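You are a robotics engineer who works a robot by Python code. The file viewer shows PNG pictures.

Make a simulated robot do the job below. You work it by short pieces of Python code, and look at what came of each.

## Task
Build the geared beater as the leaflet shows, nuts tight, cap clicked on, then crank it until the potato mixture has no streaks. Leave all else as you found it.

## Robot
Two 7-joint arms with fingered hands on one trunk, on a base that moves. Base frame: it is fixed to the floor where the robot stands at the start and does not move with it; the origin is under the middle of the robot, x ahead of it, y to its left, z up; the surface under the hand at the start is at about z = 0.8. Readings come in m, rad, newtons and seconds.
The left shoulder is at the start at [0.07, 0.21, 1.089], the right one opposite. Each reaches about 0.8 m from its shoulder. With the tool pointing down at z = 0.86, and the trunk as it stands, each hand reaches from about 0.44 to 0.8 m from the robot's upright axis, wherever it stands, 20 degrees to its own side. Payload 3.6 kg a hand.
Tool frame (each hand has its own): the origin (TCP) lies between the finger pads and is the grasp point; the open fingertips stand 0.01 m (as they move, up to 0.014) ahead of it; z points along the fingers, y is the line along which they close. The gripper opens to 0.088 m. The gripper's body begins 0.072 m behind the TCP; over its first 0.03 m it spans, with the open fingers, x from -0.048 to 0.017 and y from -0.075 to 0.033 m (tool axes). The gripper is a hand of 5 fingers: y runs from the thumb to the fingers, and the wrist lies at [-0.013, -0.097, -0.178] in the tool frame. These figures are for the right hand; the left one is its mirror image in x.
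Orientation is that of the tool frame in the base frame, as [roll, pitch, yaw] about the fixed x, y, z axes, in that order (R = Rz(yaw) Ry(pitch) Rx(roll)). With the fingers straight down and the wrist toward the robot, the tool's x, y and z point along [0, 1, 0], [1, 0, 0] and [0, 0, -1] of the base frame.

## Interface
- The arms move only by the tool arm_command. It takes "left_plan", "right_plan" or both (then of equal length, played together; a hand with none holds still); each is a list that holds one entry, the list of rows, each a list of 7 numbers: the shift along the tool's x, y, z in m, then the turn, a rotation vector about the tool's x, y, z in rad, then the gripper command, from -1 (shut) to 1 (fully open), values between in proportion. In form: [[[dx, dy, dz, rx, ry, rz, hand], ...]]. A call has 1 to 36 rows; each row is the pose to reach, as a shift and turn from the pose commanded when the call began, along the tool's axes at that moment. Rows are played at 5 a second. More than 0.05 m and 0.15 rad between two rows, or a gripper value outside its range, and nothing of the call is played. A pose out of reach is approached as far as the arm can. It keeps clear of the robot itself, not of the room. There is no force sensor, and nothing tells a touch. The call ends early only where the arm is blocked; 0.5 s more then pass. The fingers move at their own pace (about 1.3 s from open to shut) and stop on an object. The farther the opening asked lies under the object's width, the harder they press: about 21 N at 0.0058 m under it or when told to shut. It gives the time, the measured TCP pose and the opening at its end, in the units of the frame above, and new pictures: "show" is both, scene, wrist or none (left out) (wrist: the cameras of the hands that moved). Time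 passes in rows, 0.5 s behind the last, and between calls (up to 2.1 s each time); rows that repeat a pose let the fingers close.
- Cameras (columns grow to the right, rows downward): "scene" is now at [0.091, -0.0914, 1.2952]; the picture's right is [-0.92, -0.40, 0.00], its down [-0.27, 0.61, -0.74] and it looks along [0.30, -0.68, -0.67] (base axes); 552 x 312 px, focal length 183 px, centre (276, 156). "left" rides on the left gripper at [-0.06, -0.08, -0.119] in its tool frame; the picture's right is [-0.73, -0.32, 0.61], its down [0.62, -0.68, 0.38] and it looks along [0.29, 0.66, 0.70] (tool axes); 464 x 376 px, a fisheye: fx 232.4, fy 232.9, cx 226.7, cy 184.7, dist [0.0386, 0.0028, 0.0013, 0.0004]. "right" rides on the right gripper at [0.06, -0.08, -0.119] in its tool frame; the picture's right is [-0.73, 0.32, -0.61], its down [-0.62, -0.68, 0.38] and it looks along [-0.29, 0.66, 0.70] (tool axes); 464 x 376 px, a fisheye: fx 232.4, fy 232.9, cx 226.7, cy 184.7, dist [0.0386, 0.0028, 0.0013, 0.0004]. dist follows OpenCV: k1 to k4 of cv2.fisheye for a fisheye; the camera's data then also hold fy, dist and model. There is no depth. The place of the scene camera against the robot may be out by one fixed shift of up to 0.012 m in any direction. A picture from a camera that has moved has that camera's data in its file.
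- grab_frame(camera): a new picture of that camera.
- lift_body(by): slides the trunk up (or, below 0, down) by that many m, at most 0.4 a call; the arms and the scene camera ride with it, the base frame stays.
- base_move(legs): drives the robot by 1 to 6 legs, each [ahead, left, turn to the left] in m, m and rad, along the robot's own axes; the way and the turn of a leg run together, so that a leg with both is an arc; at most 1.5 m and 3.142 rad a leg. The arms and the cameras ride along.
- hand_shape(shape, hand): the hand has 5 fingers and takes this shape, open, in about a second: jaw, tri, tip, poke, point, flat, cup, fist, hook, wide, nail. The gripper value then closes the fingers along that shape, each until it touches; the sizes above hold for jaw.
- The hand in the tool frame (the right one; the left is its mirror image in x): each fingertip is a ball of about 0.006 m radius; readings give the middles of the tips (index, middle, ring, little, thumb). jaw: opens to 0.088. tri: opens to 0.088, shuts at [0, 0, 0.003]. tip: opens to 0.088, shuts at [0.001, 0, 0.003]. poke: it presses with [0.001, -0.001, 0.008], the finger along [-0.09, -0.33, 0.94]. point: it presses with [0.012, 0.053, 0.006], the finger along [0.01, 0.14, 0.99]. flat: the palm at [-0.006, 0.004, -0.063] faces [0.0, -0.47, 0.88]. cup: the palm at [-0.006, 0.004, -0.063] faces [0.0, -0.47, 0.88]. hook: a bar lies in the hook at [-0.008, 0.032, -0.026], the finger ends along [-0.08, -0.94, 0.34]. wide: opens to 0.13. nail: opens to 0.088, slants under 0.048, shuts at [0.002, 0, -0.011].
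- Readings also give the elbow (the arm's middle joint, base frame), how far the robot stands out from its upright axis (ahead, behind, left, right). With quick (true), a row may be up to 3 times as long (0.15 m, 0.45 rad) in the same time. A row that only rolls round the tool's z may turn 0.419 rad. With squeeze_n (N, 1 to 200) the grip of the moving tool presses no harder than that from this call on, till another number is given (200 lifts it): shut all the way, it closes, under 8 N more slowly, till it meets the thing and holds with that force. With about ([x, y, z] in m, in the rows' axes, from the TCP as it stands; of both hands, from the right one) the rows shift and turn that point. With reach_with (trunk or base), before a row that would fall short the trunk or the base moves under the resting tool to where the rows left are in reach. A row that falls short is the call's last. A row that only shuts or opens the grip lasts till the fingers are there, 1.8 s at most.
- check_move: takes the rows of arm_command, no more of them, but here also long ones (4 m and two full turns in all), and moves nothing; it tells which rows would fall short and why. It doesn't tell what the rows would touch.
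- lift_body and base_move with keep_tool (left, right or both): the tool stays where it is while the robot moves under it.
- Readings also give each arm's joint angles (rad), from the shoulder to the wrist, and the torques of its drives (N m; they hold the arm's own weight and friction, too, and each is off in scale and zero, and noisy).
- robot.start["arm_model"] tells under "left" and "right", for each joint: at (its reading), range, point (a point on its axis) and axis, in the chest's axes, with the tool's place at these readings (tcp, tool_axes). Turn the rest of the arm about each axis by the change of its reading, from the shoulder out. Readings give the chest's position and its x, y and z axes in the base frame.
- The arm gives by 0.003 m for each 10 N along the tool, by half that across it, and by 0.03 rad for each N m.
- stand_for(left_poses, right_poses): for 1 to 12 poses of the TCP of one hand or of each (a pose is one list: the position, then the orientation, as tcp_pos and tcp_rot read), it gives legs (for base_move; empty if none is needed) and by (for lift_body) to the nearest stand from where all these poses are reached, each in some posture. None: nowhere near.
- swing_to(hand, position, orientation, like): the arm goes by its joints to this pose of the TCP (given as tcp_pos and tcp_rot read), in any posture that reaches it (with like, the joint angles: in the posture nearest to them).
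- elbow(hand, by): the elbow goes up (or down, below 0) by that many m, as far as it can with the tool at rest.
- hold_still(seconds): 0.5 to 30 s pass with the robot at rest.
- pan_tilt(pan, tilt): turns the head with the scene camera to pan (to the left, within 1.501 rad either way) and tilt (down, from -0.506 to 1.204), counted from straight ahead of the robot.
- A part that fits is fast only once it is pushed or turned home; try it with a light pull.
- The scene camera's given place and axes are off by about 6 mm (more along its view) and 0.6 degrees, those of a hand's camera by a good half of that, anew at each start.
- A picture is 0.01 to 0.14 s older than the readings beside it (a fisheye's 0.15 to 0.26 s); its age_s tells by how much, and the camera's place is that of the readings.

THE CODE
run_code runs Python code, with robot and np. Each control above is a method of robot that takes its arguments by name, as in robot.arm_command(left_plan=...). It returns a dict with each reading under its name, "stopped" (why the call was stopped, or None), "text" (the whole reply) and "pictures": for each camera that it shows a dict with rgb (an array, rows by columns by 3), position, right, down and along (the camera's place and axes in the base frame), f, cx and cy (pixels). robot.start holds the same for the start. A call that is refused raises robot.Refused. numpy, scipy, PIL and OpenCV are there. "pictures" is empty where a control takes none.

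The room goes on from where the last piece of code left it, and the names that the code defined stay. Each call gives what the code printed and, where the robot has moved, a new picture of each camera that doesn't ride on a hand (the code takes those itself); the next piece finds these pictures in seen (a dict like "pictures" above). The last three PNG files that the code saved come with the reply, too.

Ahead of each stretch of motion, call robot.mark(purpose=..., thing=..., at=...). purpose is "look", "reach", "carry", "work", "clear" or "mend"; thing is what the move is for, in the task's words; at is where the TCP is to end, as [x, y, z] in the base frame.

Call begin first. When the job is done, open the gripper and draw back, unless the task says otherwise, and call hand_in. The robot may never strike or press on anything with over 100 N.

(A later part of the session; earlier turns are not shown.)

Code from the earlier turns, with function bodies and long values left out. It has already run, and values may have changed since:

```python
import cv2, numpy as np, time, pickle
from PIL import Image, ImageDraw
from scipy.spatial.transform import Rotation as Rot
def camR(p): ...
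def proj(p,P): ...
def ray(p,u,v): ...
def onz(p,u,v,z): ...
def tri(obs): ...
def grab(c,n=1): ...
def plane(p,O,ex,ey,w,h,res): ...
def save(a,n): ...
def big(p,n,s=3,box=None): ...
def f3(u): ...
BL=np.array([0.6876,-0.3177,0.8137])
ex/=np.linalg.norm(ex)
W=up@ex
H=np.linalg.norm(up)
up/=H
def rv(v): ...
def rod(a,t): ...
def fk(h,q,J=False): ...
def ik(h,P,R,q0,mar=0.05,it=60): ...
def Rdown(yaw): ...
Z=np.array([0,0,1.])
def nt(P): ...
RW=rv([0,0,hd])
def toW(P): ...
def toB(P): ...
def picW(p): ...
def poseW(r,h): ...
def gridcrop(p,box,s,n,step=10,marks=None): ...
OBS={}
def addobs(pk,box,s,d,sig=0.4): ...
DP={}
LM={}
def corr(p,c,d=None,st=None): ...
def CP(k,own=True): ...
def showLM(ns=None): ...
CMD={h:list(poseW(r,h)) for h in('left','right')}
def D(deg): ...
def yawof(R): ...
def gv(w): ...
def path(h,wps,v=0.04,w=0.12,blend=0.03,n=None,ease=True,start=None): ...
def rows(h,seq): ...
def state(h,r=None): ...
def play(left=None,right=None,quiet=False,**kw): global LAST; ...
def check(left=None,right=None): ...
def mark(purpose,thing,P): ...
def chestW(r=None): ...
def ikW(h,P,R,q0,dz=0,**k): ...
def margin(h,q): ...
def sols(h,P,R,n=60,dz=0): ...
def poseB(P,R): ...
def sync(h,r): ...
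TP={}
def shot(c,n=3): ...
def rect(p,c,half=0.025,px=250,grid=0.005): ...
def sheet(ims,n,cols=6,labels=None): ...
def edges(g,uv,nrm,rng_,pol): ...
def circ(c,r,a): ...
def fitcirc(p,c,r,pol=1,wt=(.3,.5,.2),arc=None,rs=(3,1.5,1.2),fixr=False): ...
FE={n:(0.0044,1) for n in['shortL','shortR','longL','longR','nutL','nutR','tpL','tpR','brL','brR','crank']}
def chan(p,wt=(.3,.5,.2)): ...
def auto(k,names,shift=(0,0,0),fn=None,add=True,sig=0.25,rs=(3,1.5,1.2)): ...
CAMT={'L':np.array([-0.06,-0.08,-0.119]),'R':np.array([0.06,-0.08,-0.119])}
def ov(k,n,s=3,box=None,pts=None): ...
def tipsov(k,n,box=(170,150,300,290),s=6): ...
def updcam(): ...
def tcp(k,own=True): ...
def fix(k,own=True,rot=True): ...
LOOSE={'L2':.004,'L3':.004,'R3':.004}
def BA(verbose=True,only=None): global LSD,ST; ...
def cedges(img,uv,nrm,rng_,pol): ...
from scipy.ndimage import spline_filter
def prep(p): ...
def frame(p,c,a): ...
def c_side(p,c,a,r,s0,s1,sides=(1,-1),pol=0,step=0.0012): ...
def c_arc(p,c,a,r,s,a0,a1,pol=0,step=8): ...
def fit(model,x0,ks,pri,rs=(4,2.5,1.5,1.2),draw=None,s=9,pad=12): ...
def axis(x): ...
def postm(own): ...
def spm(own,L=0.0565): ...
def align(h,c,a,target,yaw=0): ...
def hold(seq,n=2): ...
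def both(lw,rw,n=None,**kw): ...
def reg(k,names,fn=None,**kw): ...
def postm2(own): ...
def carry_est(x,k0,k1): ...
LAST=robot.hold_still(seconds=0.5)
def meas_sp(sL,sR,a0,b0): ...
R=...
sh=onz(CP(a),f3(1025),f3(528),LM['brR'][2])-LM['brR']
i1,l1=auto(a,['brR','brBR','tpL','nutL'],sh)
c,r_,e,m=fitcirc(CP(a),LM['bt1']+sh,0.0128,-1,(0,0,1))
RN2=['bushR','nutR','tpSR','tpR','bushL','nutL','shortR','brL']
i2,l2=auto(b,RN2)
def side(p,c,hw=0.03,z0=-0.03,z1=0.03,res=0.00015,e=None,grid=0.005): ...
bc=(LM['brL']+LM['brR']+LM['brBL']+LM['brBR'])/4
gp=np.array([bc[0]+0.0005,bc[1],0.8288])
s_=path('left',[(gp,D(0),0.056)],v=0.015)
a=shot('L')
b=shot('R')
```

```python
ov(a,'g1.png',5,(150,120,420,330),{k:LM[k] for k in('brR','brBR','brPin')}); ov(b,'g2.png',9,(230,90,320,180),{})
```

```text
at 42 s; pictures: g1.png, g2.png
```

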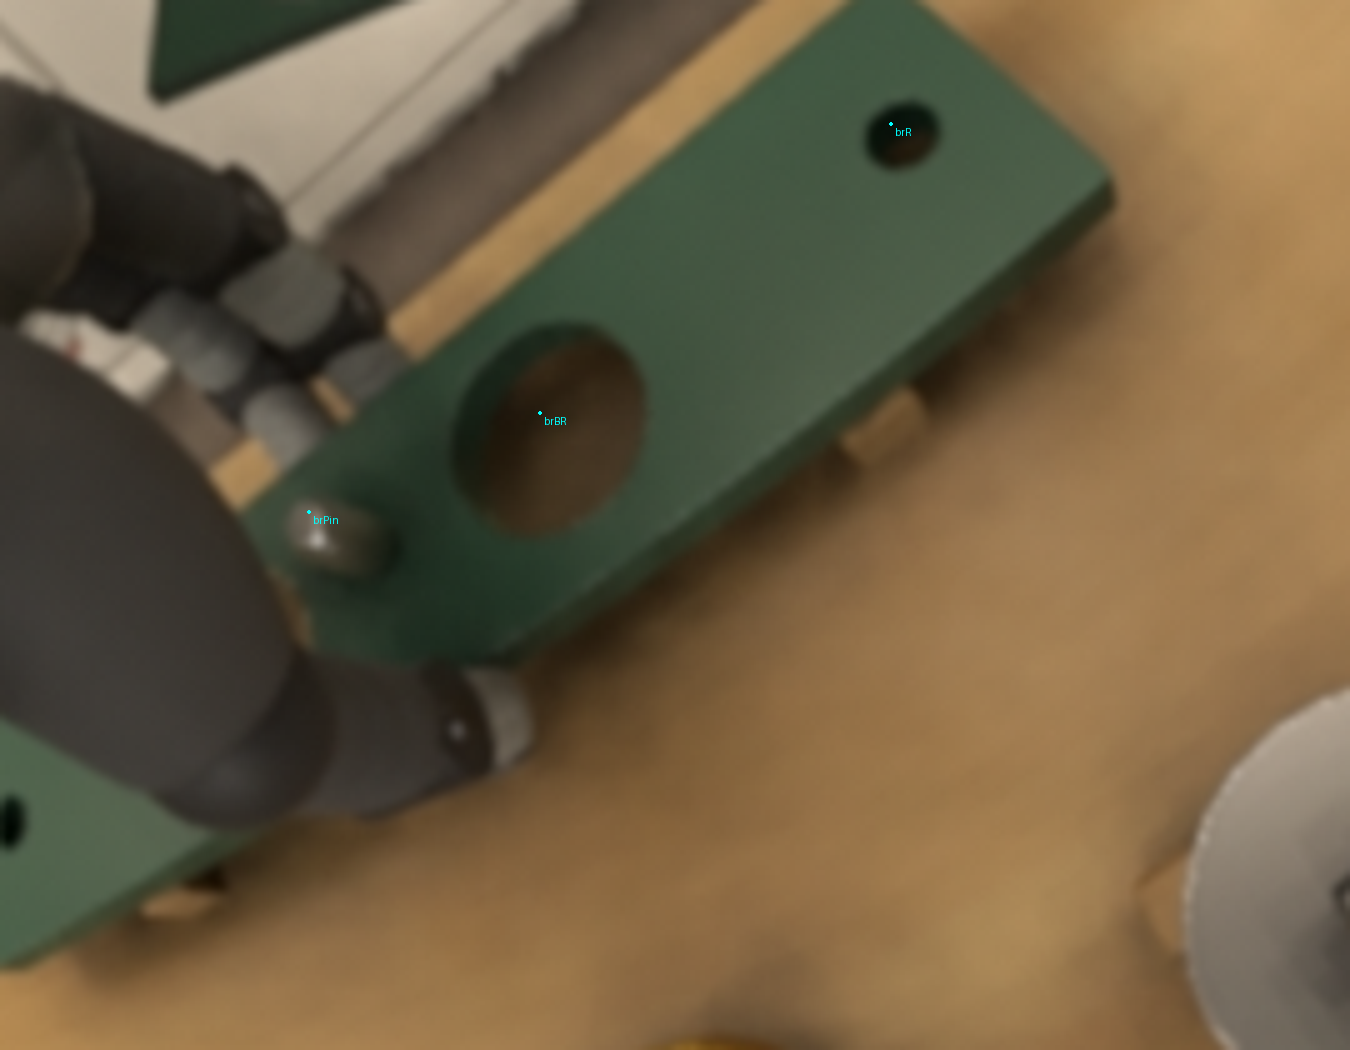

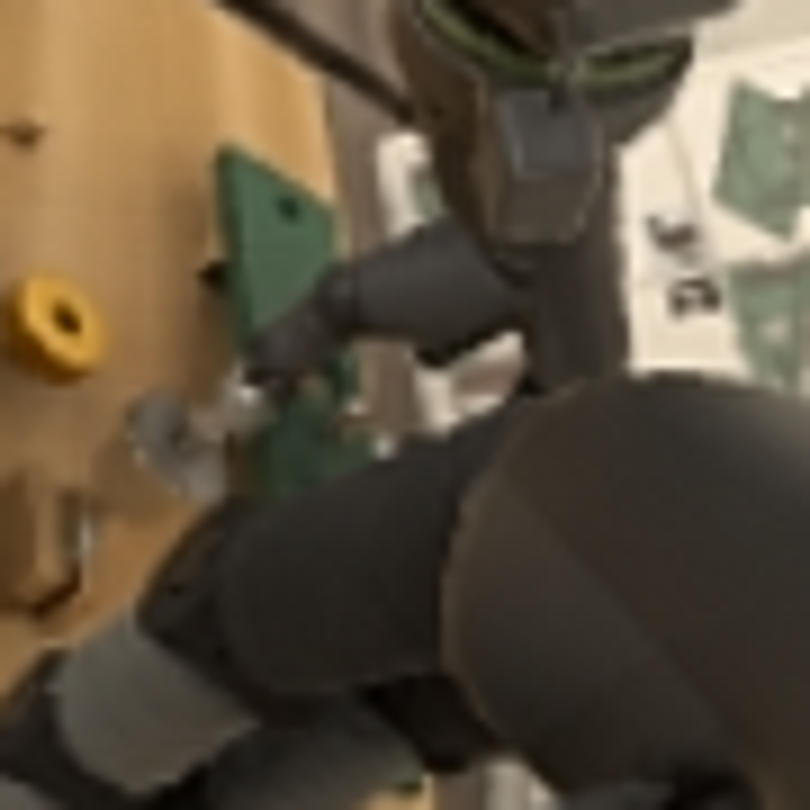

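```python
pc=(LM['postL']+LM['postR'])/2; Pl=CMD['left'][0]
tp=np.array([pc[0]+0.002,pc[1],0.951]); mark('carry','green bridge',tp)
sl=path('left',[(Pl+[0,0,0.015],)],v=0.008,ease=False)
sl+=path('left',[(Pl+[-0.005,0,0.085],),([0.53,0.03,0.955],),(tp,D(0))],v=0.03,start=sl[-1])
sr=path('right',[([0.45,-0.19,0.925],D(70))],v=0.015)
play(hold(sl,2),sr)
a=shot('L');b=shot('R');print(a,b,LAST['left_fingertips']);ov(a,'g1.png');ov(b,'g2.png')
```

```text
l: at [444.1   0.4 948.4] yaw 0.1 meas-cmd [-1.9  1.2 -2.6] rot [ 1. -1.  2.] w 30.8 q [1.724, 0.246, -2.108, 2.053, 0.806, -1.292, 2.049]
r: at [ 449.  -190.   926.6] yaw 70.1 meas-cmd [-1.  -0.   1.6] rot [4. 2. 2.] w 54.2 q [1.236, 1.147, -1.607, 1.939, 1.66, -0.721, -0.578]
L14 R14 [[-0.0082, 0.021, 0.0026], [0.0068, 0.021, 0.0021], [0.0212, -0.0035, -0.0539], [0.0312, -0.0045, -0.0584], [-0.0023, -0.0271, 0.0032]]
at 45 s; pictures: scene, g1.png, g2.png
```

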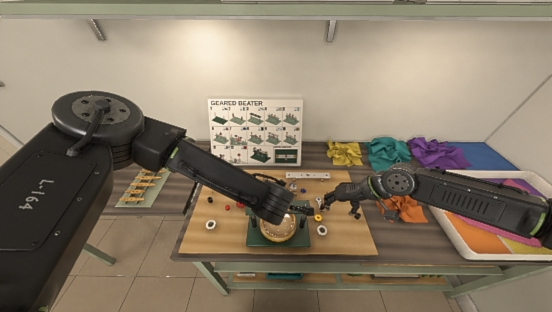

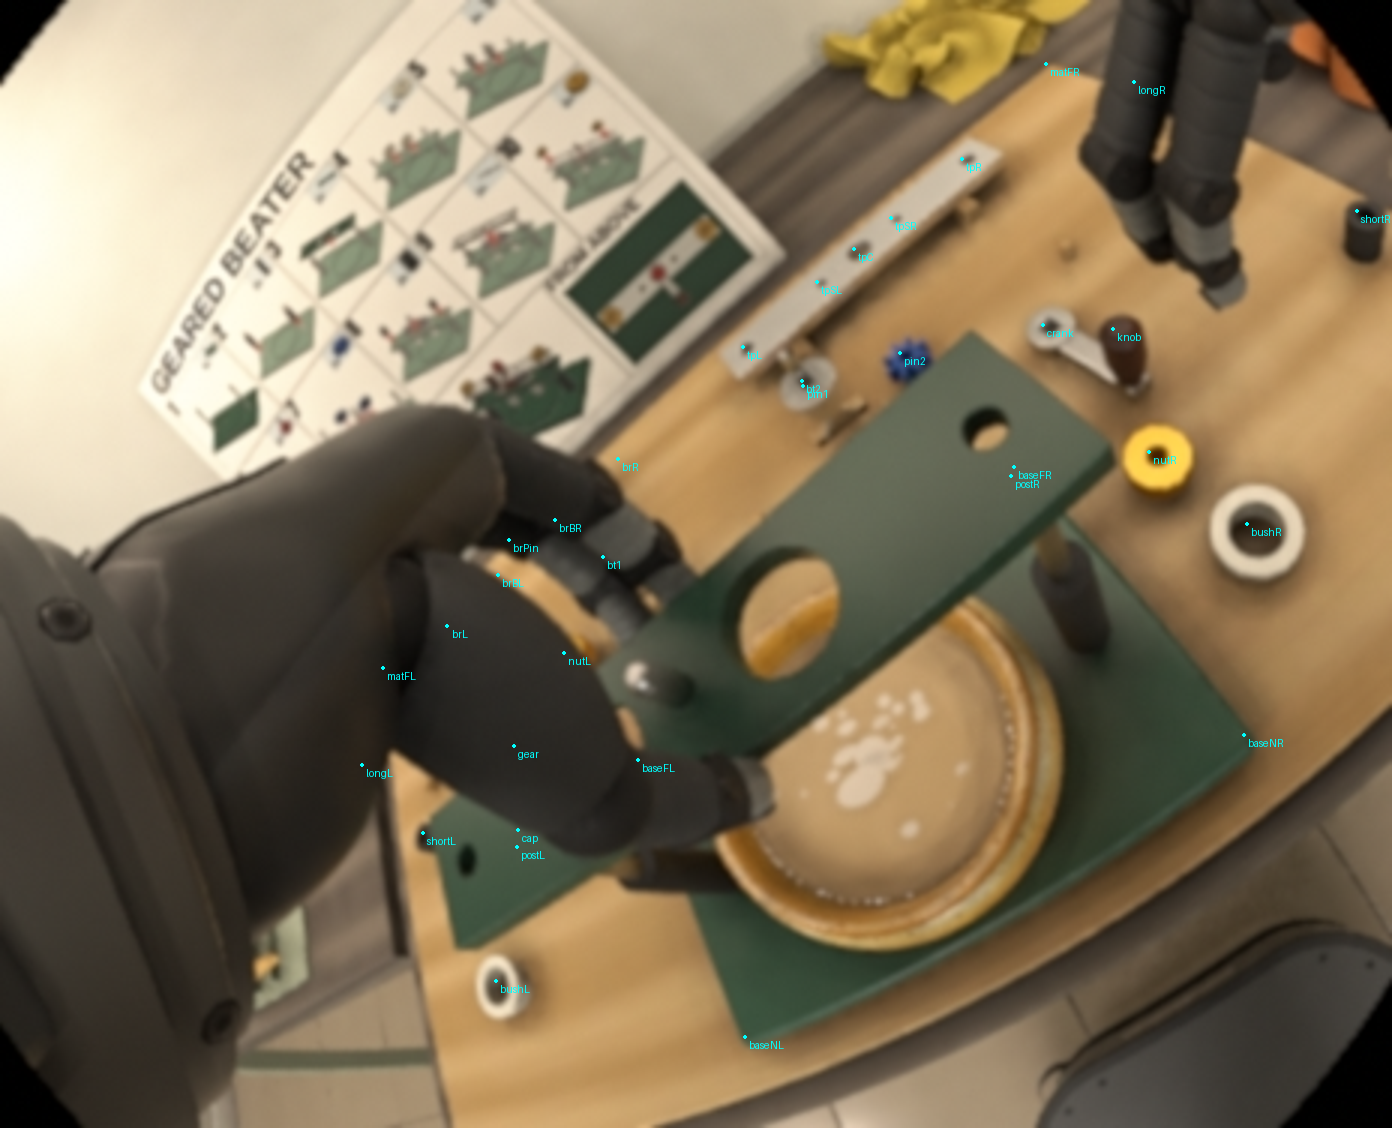

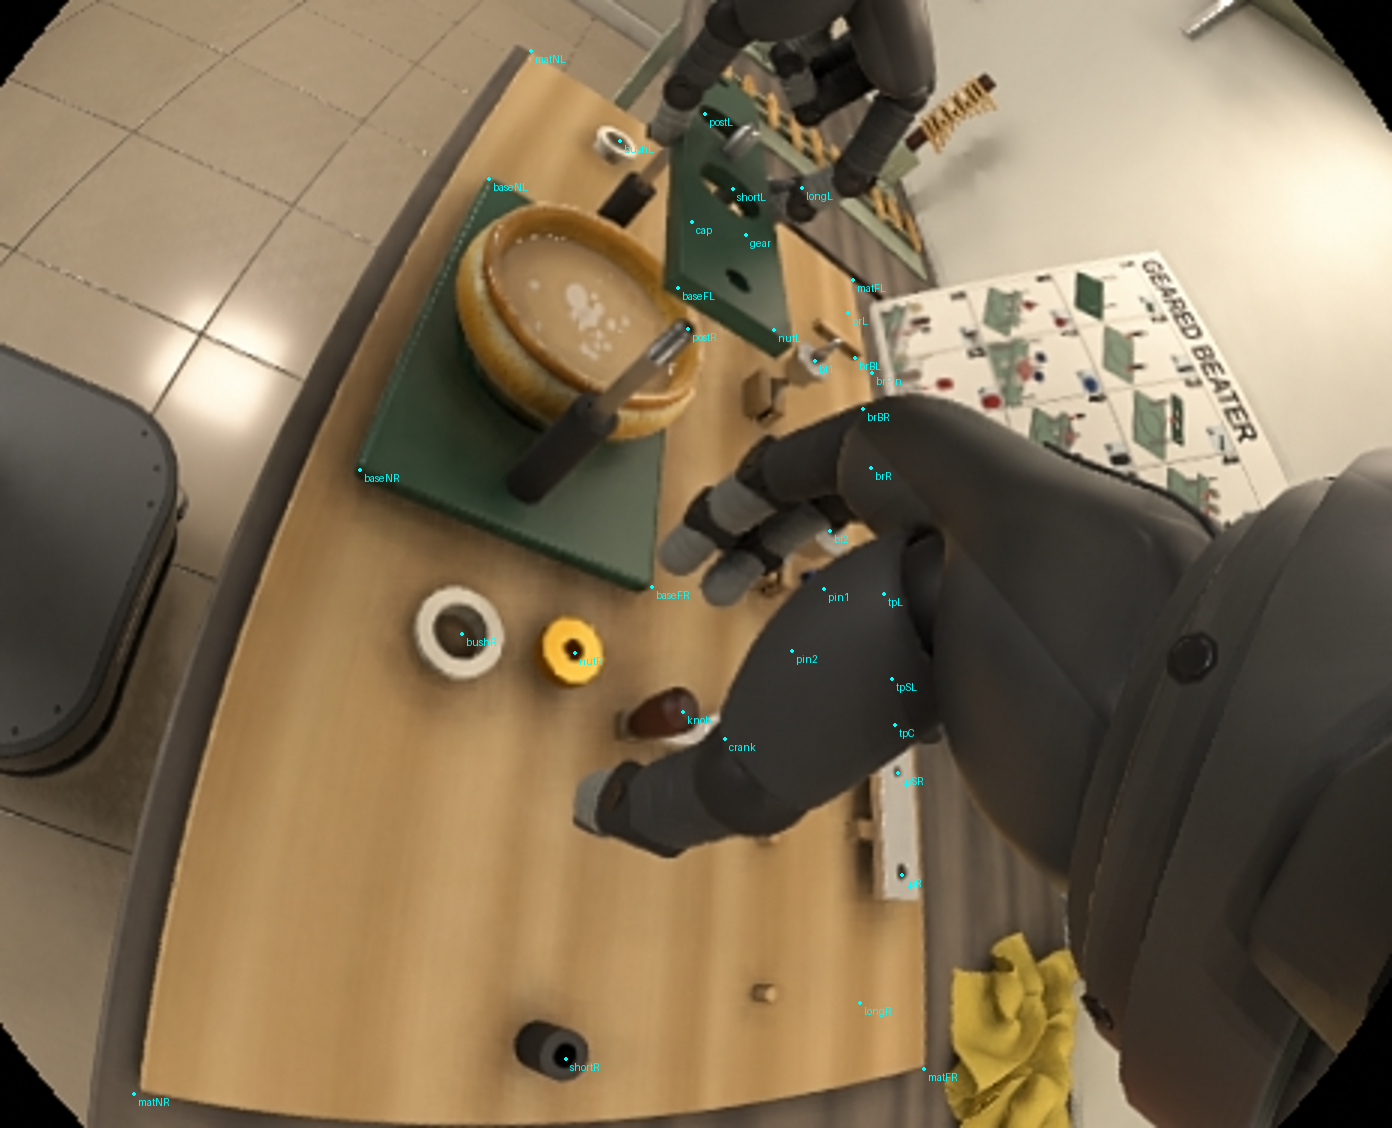

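```python
GONE=set()
def retire(*ns):
    for n in ns: GONE.add(n)
retire('longL','longR','brL','brR','brBL','brBR','brPin')
LOOSE[a]=0.002
sh=onz(CP(a),f3(1257),f3(531),LM['bushR'][2])-LM['bushR']; print(sh)
reg(a,['bushR','nutR','tpL','tpC','tpR','crank','bushL','shortR'],'g1.png',shift=sh*[1,1,0])
reg(b,['bushR','nutR','tpSR','tpR','bushL','shortR'])
def T6(x): return np.array(x[:3])*1e-3,rv(np.array(x[3:6])*1e-3)
def c_circ(c,R,loc,r,a0=0,a1=352,pol=0,step=8):
    t=np.radians(np.arange(a0,a1+.1,step)); n=lambda t:np.stack([np.cos(t),np.sin(t),0*t],1)@R.T; C=c+R@np.array(loc)*1e-3
    return [(C+r*1e-3*n(t),C+r*1e-3*n(t+.01),C+0.8*r*1e-3*n(t),np.full(len(t),pol))]
def c_line(c,R,p0,p1,ins,pol=0,step=2.5):
    p0=np.array(p0,float);p1=np.array(p1,float); n=max(2,int(np.linalg.norm(p1-p0)/step)); P=c+(p0+np.linspace(0,1,n)[:,None]*(p1-p0))@R.T*1e-3
    return [(P,P+R@(p1-p0)*1e-6,P+R@np.array(ins)*1e-3,np.full(n,pol))]
def bridgem(x,p,k):
    c,R=T6(x); w=x[6]; t=x[7]; Lh=x[8]
    if k[0]=='L':
        return (c_circ(c,R,[0,-82.1,0],4.35,-70,70,-1 if False else 0)+c_circ(c,R,[0,-27.4,0],13.5,100,260,-1)+c_circ(c,R,[0,-27.4,0],13.5,-60,60,1)+c_circ(c,R,[0,82.1,0],4.35,pol=1)
          +c_line(c,R,[w,-94,0],[w,-25,0],[-1,0,0],1)+c_line(c,R,[-w,-Lh,0],[w,-Lh,0],[0,1,0],1)+c_line(c,R,[-w,Lh,0],[w-8,Lh,0],[0,-1,0],1)+c_line(c,R,[-w,-58,-t],[-w,-12,-t],[1,0,0],1)+c_line(c,R,[-w,70,-t],[-w,92,-t],[1,0,0],1))
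    return (c_circ(c,R,[0,-82.1,0],4.35,pol=1)+c_line(c,R,[w,-94,0],[w,-50,0],[-1,0,0],1)+c_line(c,R,[-w+2,-Lh,-t],[w-2,-Lh,-t],[0,1,0],1)+c_line(c,R,[-w,-94,-t],[-w,-10,-t],[1,0,0],1))
hR,_=tri([(CP(a),f3(987),f3(429)),(CP(b),f3(738),f3(280))]); print(hR,_)
hL=onz(CP(a),f3(467),f3(860),hR[2]); print(hL)
dr=[]
x0=np.r_[(hR+hL)/2*1e3,0,0,-np.arctan2(hL[0]-hR[0],hL[1]-hR[1])*1e3,21,7,96]
xb=fit(bridgem,x0,[a,b],[5,5,5,100,100,100,.5,1,1],draw=dr,rs=(5,3,2,1.5,1.2))
def big_draw(model,x,k,fn,s=4,box=None):
    p=CP(k); P=np.concatenate([c[0] for c in model(x,p,k)]); uv=proj(p,P)
    box=box or (*np.floor(uv.min(0)-15).astype(int),*np.ceil(uv.max(0)+15).astype(int)); lo=np.array(box[:2])
    I=Image.fromarray(p['rgb']).crop(box); I=I.resize((I.width*s,I.height*s),Image.BICUBIC); d=ImageDraw.Draw(I)
    for u,v in (uv-lo+.5)*s: d.ellipse([u-.8,v-.8,u+.8,v+.8],fill=(255,0,255))
    if fn: I.save(fn)
    return I
sheet([big_draw(bridgem,xb,a,None,4),big_draw(bridgem,xb,b,None,7)],'g2.png')
c,R=T6(xb); print('holes',c+R@[0,.0821,0],c+R@[0,-.0821,0],LM['postL'],LM['postR'])
```

```text
[-0.0047 -0.0008  0.    ]
reg L14 7 [ 3.   1.1 -1.3 -1.5 -3.7  1.2] rms 0.08 []
reg R14 6 [ 0.1 -1.1  0.4  0.6 -0.1 -1. ] rms 0.08 []
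[ 0.4448 -0.0809  0.9553] [array([-0.2, -0.4]), array([-0.3, -0. ])]
[0.4383 0.077  0.9553]
Traceback (most recent call last):
  File "code40", line 27, in <module>
    xb=fit(bridgem,x0,[a,b],[5,5,5,100,100,100,.5,1,1],draw=dr,rs=(5,3,2,1.5,1.2))
  File "code24", line 39, in fit
    e=f(x); J=np.stack([(f(x+np.eye(len(x))[i]*.01)-e)/.01 for i in range(len(x))],1)
  File "code24", line 37, in f
    def f(x): return np.concatenate([(((proj(ps[k],cat(model(x,ps[k],k))[0])-dat[k][0])*dat[k][1]).sum(1))[dat[k][2]] for k in ks])
                                        ~~~~~~~~~~~~~~~~~~~~~~~~~~~~~~~~~~~~^~~~~~~~~~
ValueError: operands could not be broadcast together with shapes (109,2) (110,2)
at 45 s; pictures: g1.png
```

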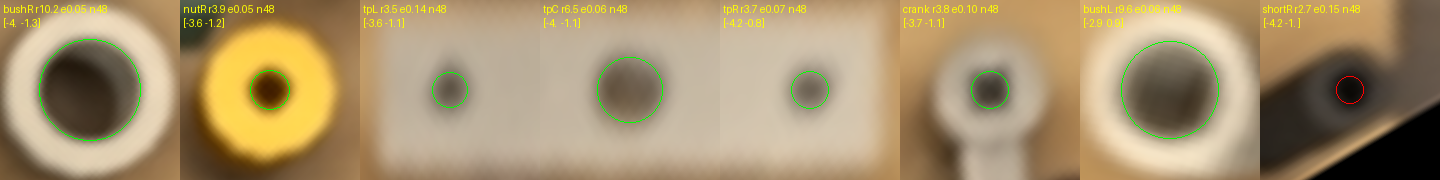

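```python
def c_line(c,R,p0,p1,ins,pol=0,n=16):
    p0=np.array(p0,float);p1=np.array(p1,float); P=c+(p0+np.linspace(0,1,n)[:,None]*(p1-p0))@R.T*1e-3
    return [(P,P+R@(p1-p0)*1e-6,P+R@np.array(ins)*1e-3,np.full(n,pol))]
def big_draw(model,x,k,fn,s=4,box=None):
    p=CP(k); P=np.concatenate([c[0] for c in model(x,p,k)]); uv=proj(p,P)
    box=box or (*np.floor(uv.min(0)-15).astype(int),*np.ceil(uv.max(0)+15).astype(int)); lo=np.array(box[:2])
    I=Image.fromarray(p['rgb']).crop(box); I=I.resize((I.width*s,I.height*s),Image.BICUBIC); d=ImageDraw.Draw(I)
    for u,v in (uv-lo+.5)*s: d.ellipse([u-.8,v-.8,u+.8,v+.8],fill=(255,0,255))
    if fn: I.save(fn)
    return I
LOOSE[a]=0.0015
BA(only=['L12',a,b,'L6','L10','L4']); showLM(['postL','postR'])
hR,_=tri([(CP(a),f3(987),f3(429)),(CP(b),f3(738),f3(280))]); print(hR,_)
v=ray(CP(a),f3(467),f3(860)); o=CP(a)['position']; ts=np.linspace(.1,.3,400); hL=o+v*ts[np.argmin(abs(np.linalg.norm(o+ts[:,None]*v-hR,axis=1)-.1642))]; print(hL)
x0=np.r_[(hR+hL)/2*1e3,(hL[2]-hR[2])/.164*1e3,0,-np.arctan2(hL[0]-hR[0],hL[1]-hR[1])*1e3,21,7,96]
xb=fit(bridgem,x0,[a,b],[5,5,5,100,100,100,.5,1,1],rs=(5,3,2,1.5,1.2))
sheet([big_draw(bridgem,xb,a,None,4),big_draw(bridgem,xb,b,None,7)],'g2.png')
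c,R=T6(xb); print('holes',c+R@[0,.0821,0],c+R@[0,-.0821,0],LM['postL'],LM['postR'])
```

```text
L [ 0.4 -1.3  1.4 -5.8  9.8  0.2] +- [1.3 1.  1.5 1.6 1.5 1.5]
R [ 0.6  3.2 -4.6 -2.7  5.6  0.1] +- [1.4 1.1 1.5 1.6 1.5 1.5]
L4 5 rms 0.06 [ 0.2 -0.8 -0.2 -0.   0.2 -0.7] []
L6 9 rms 0.05 [-0.5  0.5 -0.  -0.1  0.5  0.7] []
L10 7 rms 0.05 [ 0.2 -0.5 -0.6 -0.4  0.5  0.2] []
L12 5 rms 0.07 [ 0.8 -0.4  1.5  0.2 -0.7 -0.8] []
L14 7 rms 0.07 [ 2.7  1.  -1.1 -1.2 -3.1  1.2] []
R14 6 rms 0.07 [ 0.  -0.8  0.3  0.3 -0.1 -0.8] []
postL    [444.1  80.9 932.7] [0.6 0.7 2. ]
postR    [443.7 -83.  932.5] [0.7 0.7 2. ]
[ 0.4446 -0.0813  0.9552] [array([-0.1, -0.3]), array([-0.2, -0. ])]
[0.4414 0.083  0.9503]
  x [443.02   0.5  953.04 -26.91 -13.02  23.44  20.7    7.85  95.61] sd [0.08 0.1  0.1  0.8  5.99 0.79 0.1  0.17 0.13] med 0.12 n 234/259
holes [0.4411 0.0826 0.9508] [ 0.4449 -0.0815  0.9553] [0.4441 0.0809 0.9327] [ 0.4437 -0.083   0.9325]
at 45 s; pictures: none, as the robot has not moved
```

```python
big_draw(bridgem,xb,a,'h1.png',5);big_draw(bridgem,xb,b,'h2.png',8)
dr=[]
def spost(x,p,k): return c_side(p,x[:3]*1e-3,Z,x[3]*1e-3,-0.098,-0.062,pol=1)
q1=fit(spost,[*LM['postR']*1e3,8.8],[a,b],[3,3,.01,.2],draw=dr,rs=(1.5,1.2))
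q2=fit(lambda x,p,k:c_side(p,x[:3]*1e-3,Z,x[3]*1e-3,-0.035,-0.003)+c_arc(p,x[:3]*1e-3,Z,.003,0,110,250),[*LM['postR']*1e3,3.9],[b],[.5,.5,2,.2],draw=dr,rs=(1.5,1.2))
dr.append(side(CP(b),LM['postR'],0.02,-0.07,0.03,0.0002)); dr.append(side(CP('R12'),LM['postR'],0.02,-0.07,0.03,0.0002))
sheet(dr,'h3.png')
```

```text
x [443.37 -82.97 932.48   8.74] sd [0.11 0.06 0.01 0.05] med 0.10 n 98/102
  x [443.77 -83.05 933.1    3.94] sd [0.23 0.45 0.33 0.08] med 0.13 n 58/59
at 45 s; pictures: h1.png, h2.png
```

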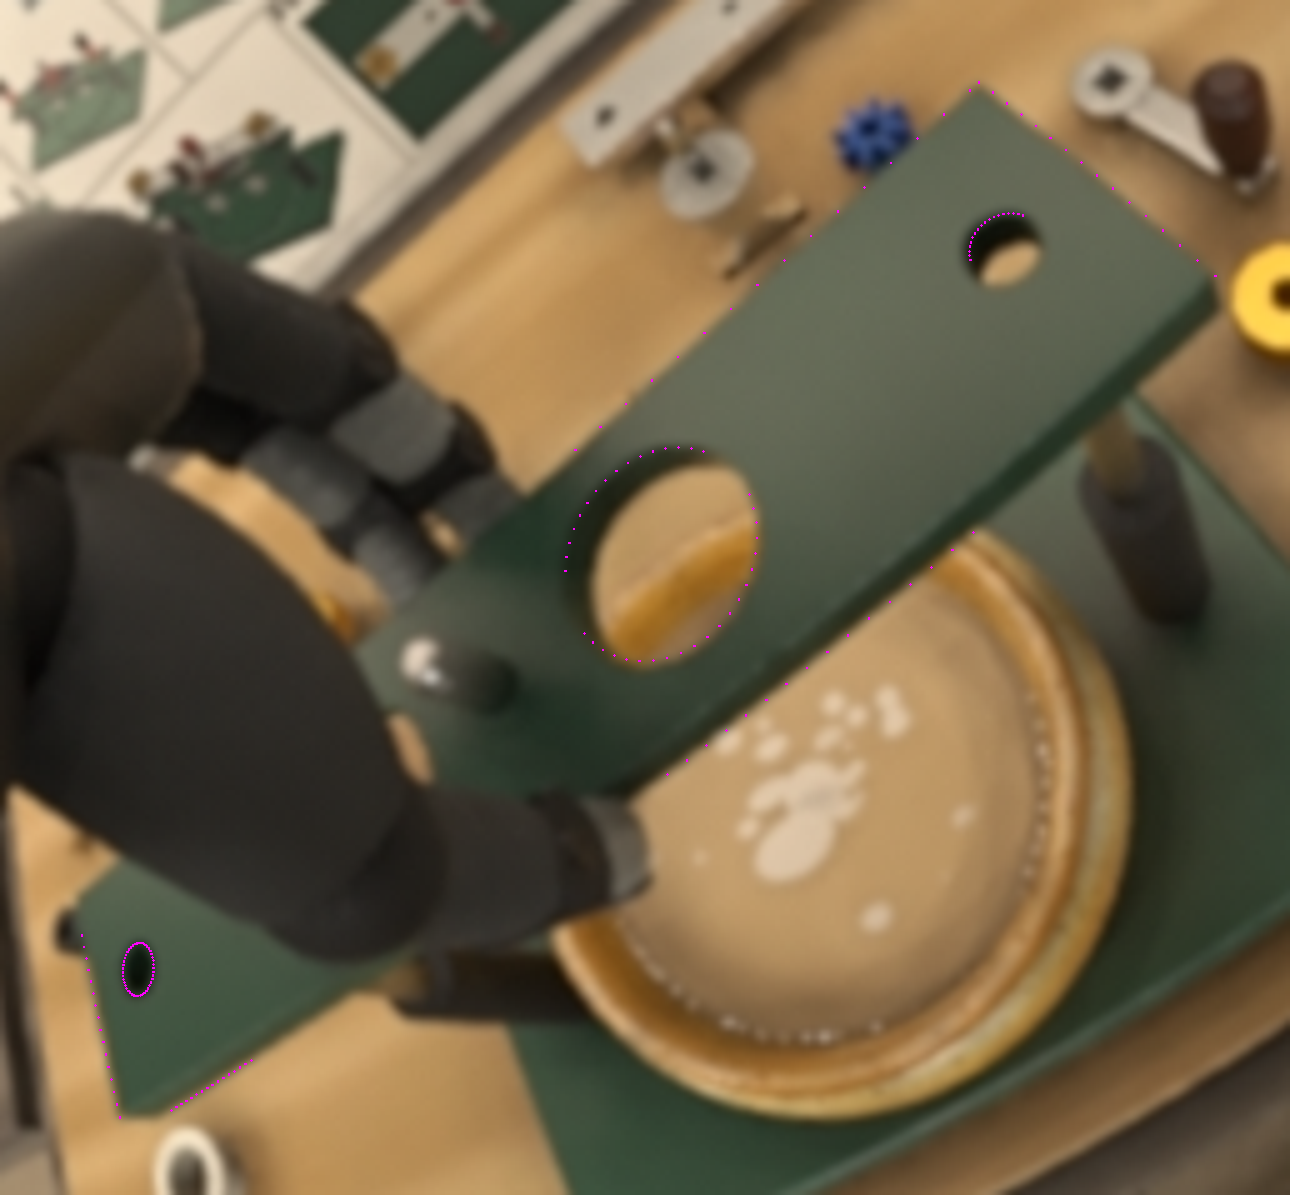

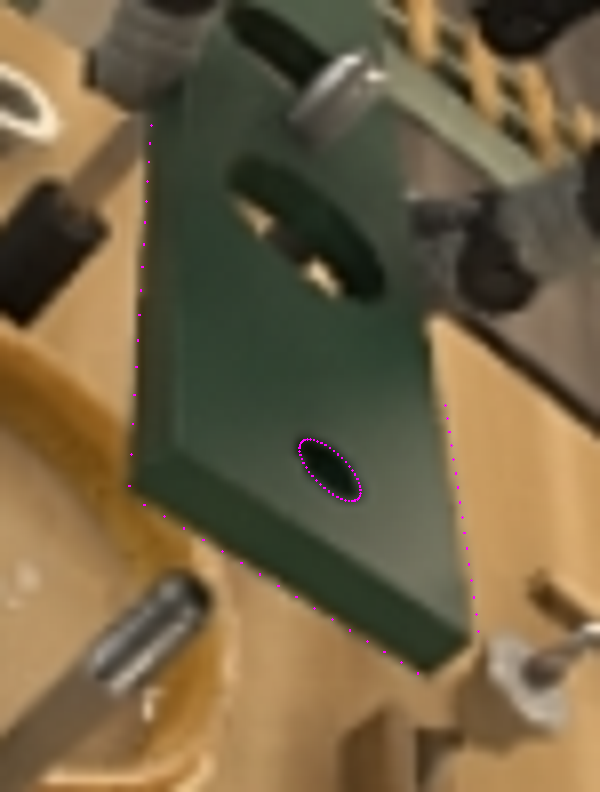

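```python
def prep(p): return [spline_filter(255*(p['rgb'][...,c]/255.)**2.0,3,mode='nearest') for c in range(3)]
xb=fit(bridgem,xb,[a,b],[5,5,5,100,100,100,.5,1,1],rs=(1.5,1.2))
def place6(h,x,ct,Rt):
    c,R=T6(x); Rr=Rt@R.T; P,Rh=CMD[h]; return np.array(ct)+Rr@(P-c),Rr@Rh
def carry6(x,k0,k1):
    P0,R0_=tcp(k0);P1,R1_=tcp(k1); Rr=R1_@R0_.T; c,R=T6(x); y=np.array(x,float); y[:3]=(P1+Rr@(c-P0))*1e3; y[3:6]=Rot.from_matrix(Rr@R).as_rotvec()*1e3; return y
def posts():
    d=LM['postL']-LM['postR']; return (LM['postL']+LM['postR'])/2,rv([0,0,-np.arctan2(d[0],d[1])])
pc,Rp=posts(); fix(a)
tl=place6('left',xb,[pc[0],pc[1],0.933+0.003+0.0078],Rp); mark('carry','green bridge',tl[0])
play(hold(path('left',[tl],n=4),2))
def meas_br(xb,a0):
    a=shot('L');b=shot('R');print(a,b); LOOSE[a]=0.0015
    DP[a]=DP[a0]*0.5
    reg(a,['bushR','nutR','tpL','tpC','tpR','crank','bushL']); reg(b,['bushR','nutR','tpSR','tpR','bushL','shortR'])
    xb=fit(bridgem,carry6(xb,a0,a),[a,b],[5,5,5,100,100,100,.2,.2,.2],rs=(3,2,1.5,1.2))
    c,R=T6(xb); print('hole-post L',(c+R@[0,.082,-.0078]-LM['postL'])*1e3,'R',(c+R@[0,-.082,-.0078]-LM['postR'])*1e3)
    sheet([big_draw(bridgem,xb,a,None,3),big_draw(bridgem,xb,b,None,7)],'br%s.png'%a)
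    return xb,a,b
xb,a,b=meas_br(xb,a)
```

```text
x [442.97   0.45 953.14 -26.28 -11.85  24.13  20.74   7.97  95.58] sd [0.08 0.11 0.11 0.85 6.07 0.84 0.1  0.17 0.14] med 0.17 n 230/252
fix L14 [-0.5  1.9 -2.3] [ 1.6 -2.9  2.5]
l: at [444.8  -0.8 940.8] yaw -1.5 meas-cmd [-1.6 -0.5  1.4] rot [-2. -1. -3.] w 30.7 q [1.747, 0.213, -2.149, 2.03, 0.824, -1.246, 2.039]
L15 R15
reg L15 7 [-0.1 -0.9 -0.  -0.1  0.8 -1. ] rms 0.08 []
reg R15 6 [ 0.  -0.7  0.2  0.6 -0.3 -1. ] rms 0.06 []
  x [441.66  -1.08 944.81  -6.52   4.87 -29.93  20.74   7.98  95.55] sd [0.08 0.1  0.1  0.92 6.32 0.83 0.09 0.14 0.11] med 0.22 n 207/242
hole-post L [-0.0173 -0.0796  3.7885] R [-4.529  -0.0595  5.0708]
at 47 s; pictures: scene, brL15.png
```

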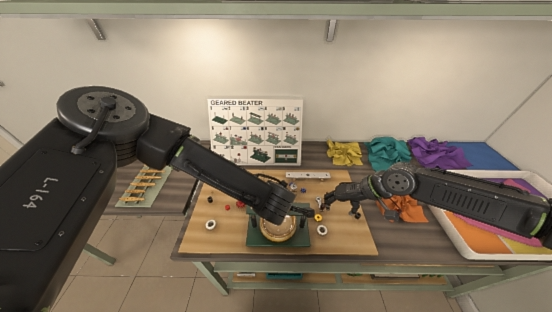

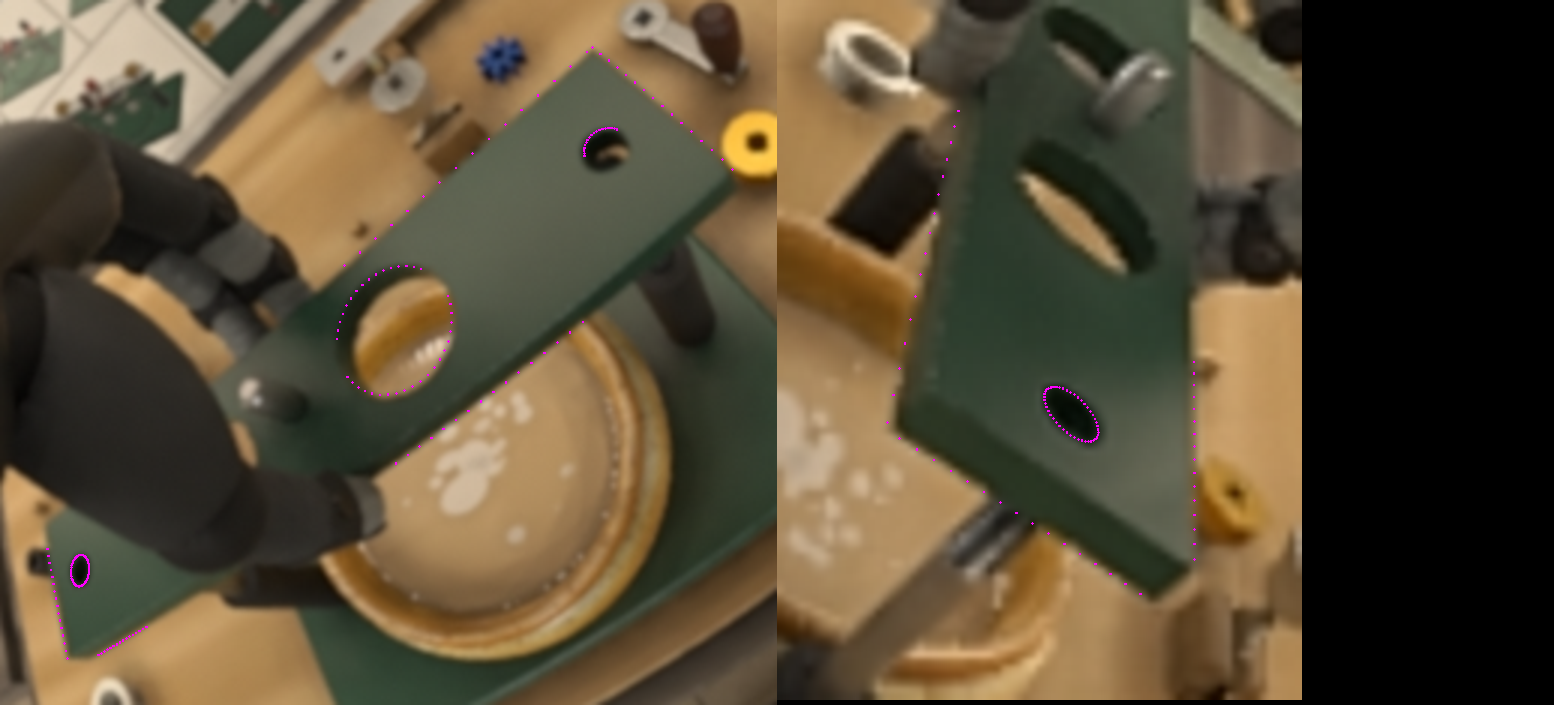

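```python
print(TP['L14']['tips'][[0,1,4]],TP['L15']['tips'][[0,1,4]])
fix(a); tl=place6('left',xb,[pc[0],pc[1],0.933+0.002+0.0078],Rp)
play(hold(path('left',[tl],n=3),2))
xb,a,b=meas_br(xb,a); print(TP[a]['tips'][[0,1,4]])
```

```text
[[-0.0082  0.021   0.0026]
 [ 0.0068  0.021   0.0021]
 [-0.0023 -0.0271  0.0032]] [[-0.0082  0.021   0.0026]
 [ 0.0067  0.0218  0.0029]
 [ 0.0004 -0.0273  0.0025]]
fix L15 [-2.2 -0.7  0.6] [-2.1 -1.2 -3.7]
l: at [448.2  -1.1 939.4] yaw 0.1 meas-cmd [ 1.7 -0.2  1.4] rot [ 1. -1.  2.] w 30.7 q [1.74, 0.197, -2.145, 2.009, 0.834, -1.267, 2.051]
L16 R16
reg L16 7 [ 0.1 -0.8  0.   0.7  0.7 -0.4] rms 0.10 []
reg R16 6 [ 0.1 -0.7  0.1  0.4 -0.1 -0.9] rms 0.05 []
  x [445.04  -2.03 943.42   1.52  -2.83  -2.75  20.68   7.95  95.51] sd [0.08 0.1  0.1  0.9  6.26 0.83 0.09 0.14 0.11] med 0.17 n 220/247
hole-post L [ 1.1927 -0.9257  3.0642] R [ 1.1352 -0.9818  3.0154]
[[-0.0082  0.021   0.0026]
 [ 0.0067  0.0218  0.0029]
 [ 0.0004 -0.0273  0.0025]]
at 48 s; pictures: scene, brL16.png
```

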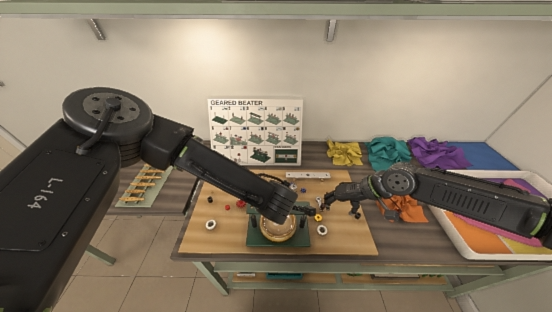

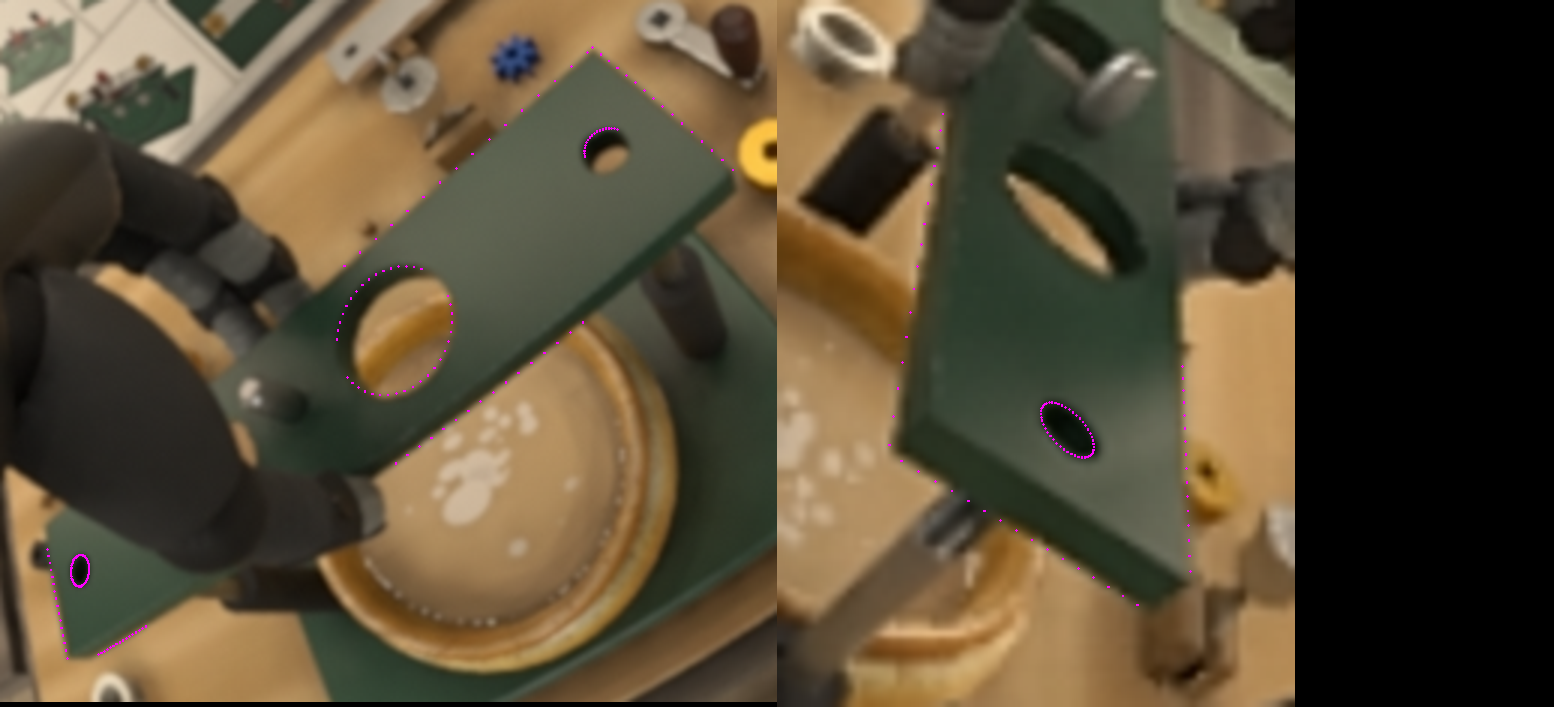

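```python
fix(a); P,R=CMD['left']; d=np.array([-1.15,0.95,0])*1e-3*0.85
L_=[(P+d+[0,0,-z*1e-3],R,0) for z in(0.5,2,4.5,7,7,7)]
mark('work','green bridge',L_[-1][0]); play(L_)
xb,a,b=meas_br(xb,a)
```

```text
fix L16 [ 1.2 -1.   0.6] [ 1.7 -1.1  0.4]
l: at [446.7  -0.3 930.3] yaw -0.0 meas-cmd [-0.   0.7 -1.3] rot [ 0. -1. -1.] w 30.5 q [1.721, 0.195, -2.155, 2.004, 0.812, -1.269, 2.059]
L17 R17
reg L17 7 [ 0.2 -0.   0.3  1.2 -0.1  0.2] rms 0.08 []
reg R17 6 [ 0.2 -0.7  0.2  0.4  0.  -1.3] rms 0.05 []
  x [443.82  -0.8  935.77   4.31  -4.98  -2.31  20.69   8.11  95.59] sd [0.08 0.1  0.1  0.98 6.4  0.83 0.09 0.14 0.11] med 0.12 n 202/223
hole-post L [-0.0408  0.322  -4.36  ] R [-0.025   0.267  -4.8661]
at 49 s; pictures: scene, brL17.png
```

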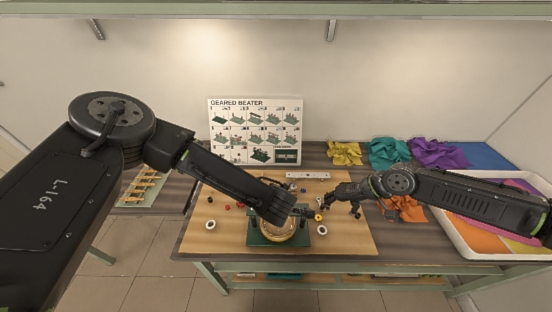

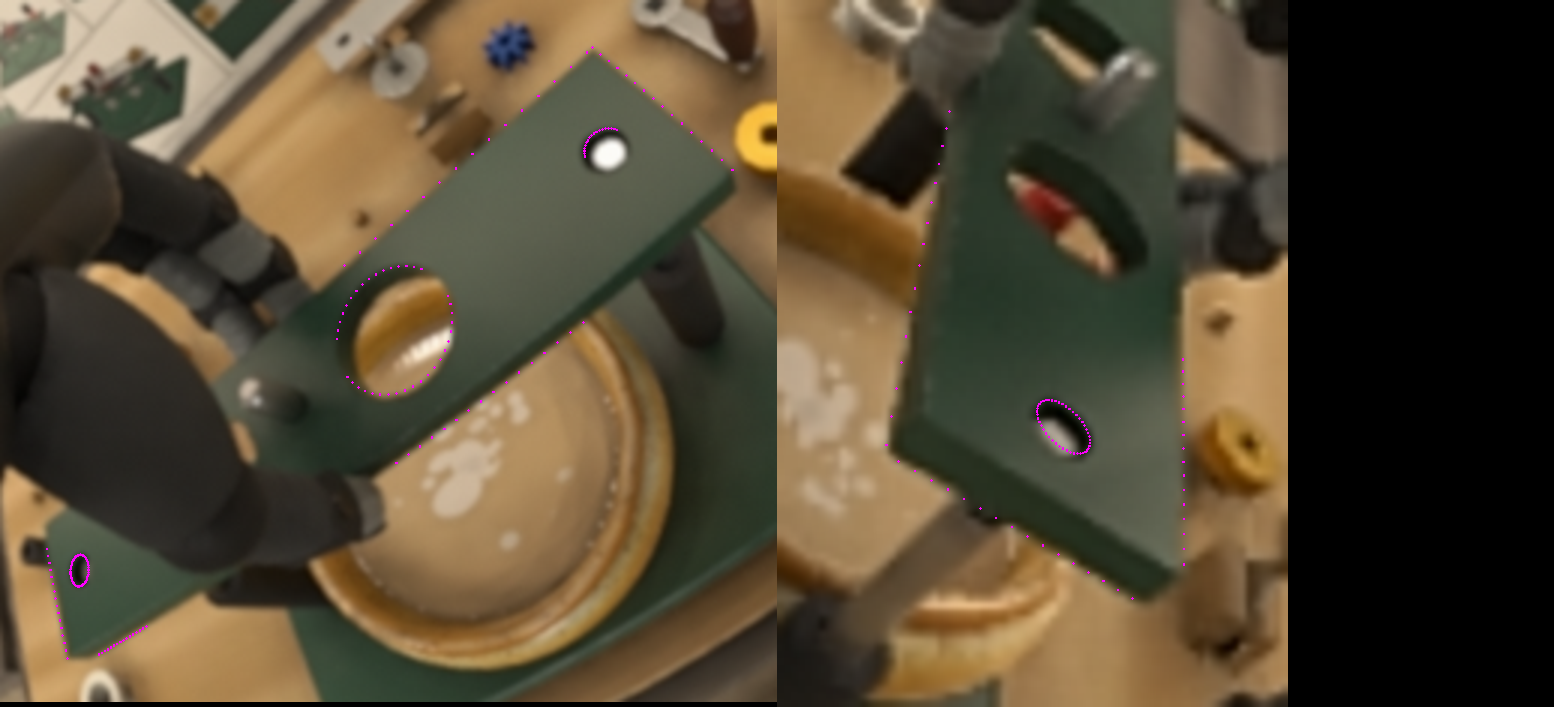

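```python
print('streak',tri([(CP('L14'),f3(909),f3(829)),(CP('R14'),f3(545),f3(288)),(CP('R12'),f3(465),f3(398))]))
dr=[]
def sptop(x,p,k):
    c=x[:3]*1e-3; return c_side(p,c,Z,.00875,-0.045,-0.004,pol=1)+c_arc(p,c,Z,.00875,0,100,140,1)+c_arc(p,c,Z,.00875,0,220,260,1)+c_arc(p,c,Z,.00875,-x[3]*1e-3,-70,70,1)
fit(sptop,[*LM['postR'][:2]*1e3,880,56.4],['R12','R14','L14'],[1,1,3,1],draw=dr,rs=(2.5,1.5,1.2))
def rim(x,p,k): return c_arc(p,x[:3]*1e-3,Z,x[3]*1e-3,0,130,230,0)
fit(rim,[444,-1,868,56],['R12','R6','L6','R2','L2'],[2,2,8,5],draw=dr,rs=(4,2.5,1.5))
sheet(dr,'m1.png',4)
```

```text
streak (array([ 0.4172, -0.0015,  0.8539]), [array([-0.8, -1.8]), array([-2.5, -0.7]), array([1.2, 0. ])])
  x [443.45 -82.97 882.31  57.  ] sd [0.07 0.05 0.28 0.39] med 0.14 n 210/211
  x [444.09  -0.79 867.9   56.2 ] sd [0.29 0.19 0.98 0.88] med 0.12 n 56/62
at 49 s; pictures: m1.png
```

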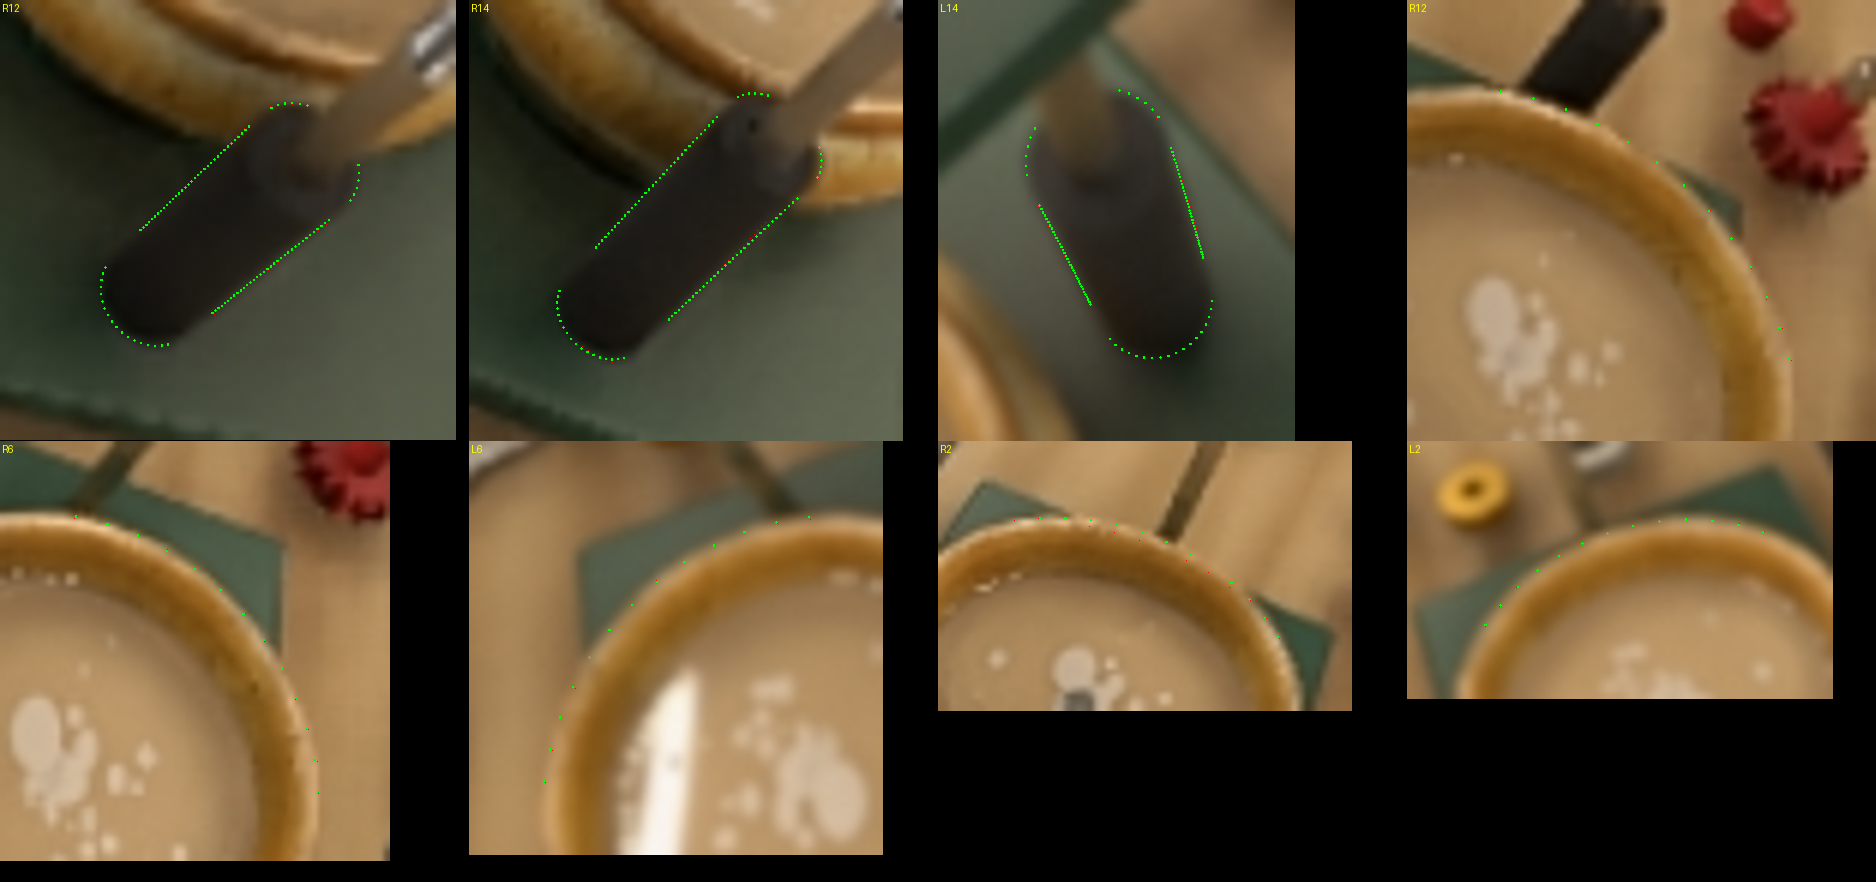

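```python
fix(a); P,R=CMD['left']
L_=[(P+[0,-0.0002,-z*1e-3],R,0) for z in(4,11,19,27,35,41,44.5,46,46)]
mark('work','green bridge',L_[-1][0]); play(L_)
xb,a,b=meas_br(xb,a)
```

```text
fix L17 [-0.4  0.4 -0.5] [ 0.6  1.  -0.5]
l: at [444.5  -2.2 885.6] yaw -0.2 meas-cmd [-1.8 -1.3  0.6] rot [-1. -2. -3.] w 30.5 q [1.621, 0.161, -2.213, 1.929, 0.714, -1.243, 2.101]
L18 R18
reg L18 7 [ 1.1 -0.3 -0.1  0.3 -1.1  0.5] rms 0.08 []
reg R18 5 [ 0.2 -0.5  0.3 -0.2 -0.3 -0.7] rms 0.04 []
  x [443.3   -1.11 890.15   2.43 -11.98   3.68  20.55   8.02  95.51] sd [0.1  0.11 0.15 1.26 7.75 1.03 0.09 0.17 0.14] med 0.16 n 154/177
hole-post L [ -1.0002  -0.005  -50.1341] R [ -0.0009  -0.0603 -50.3271]
at 51 s; pictures: scene, brL18.png
```

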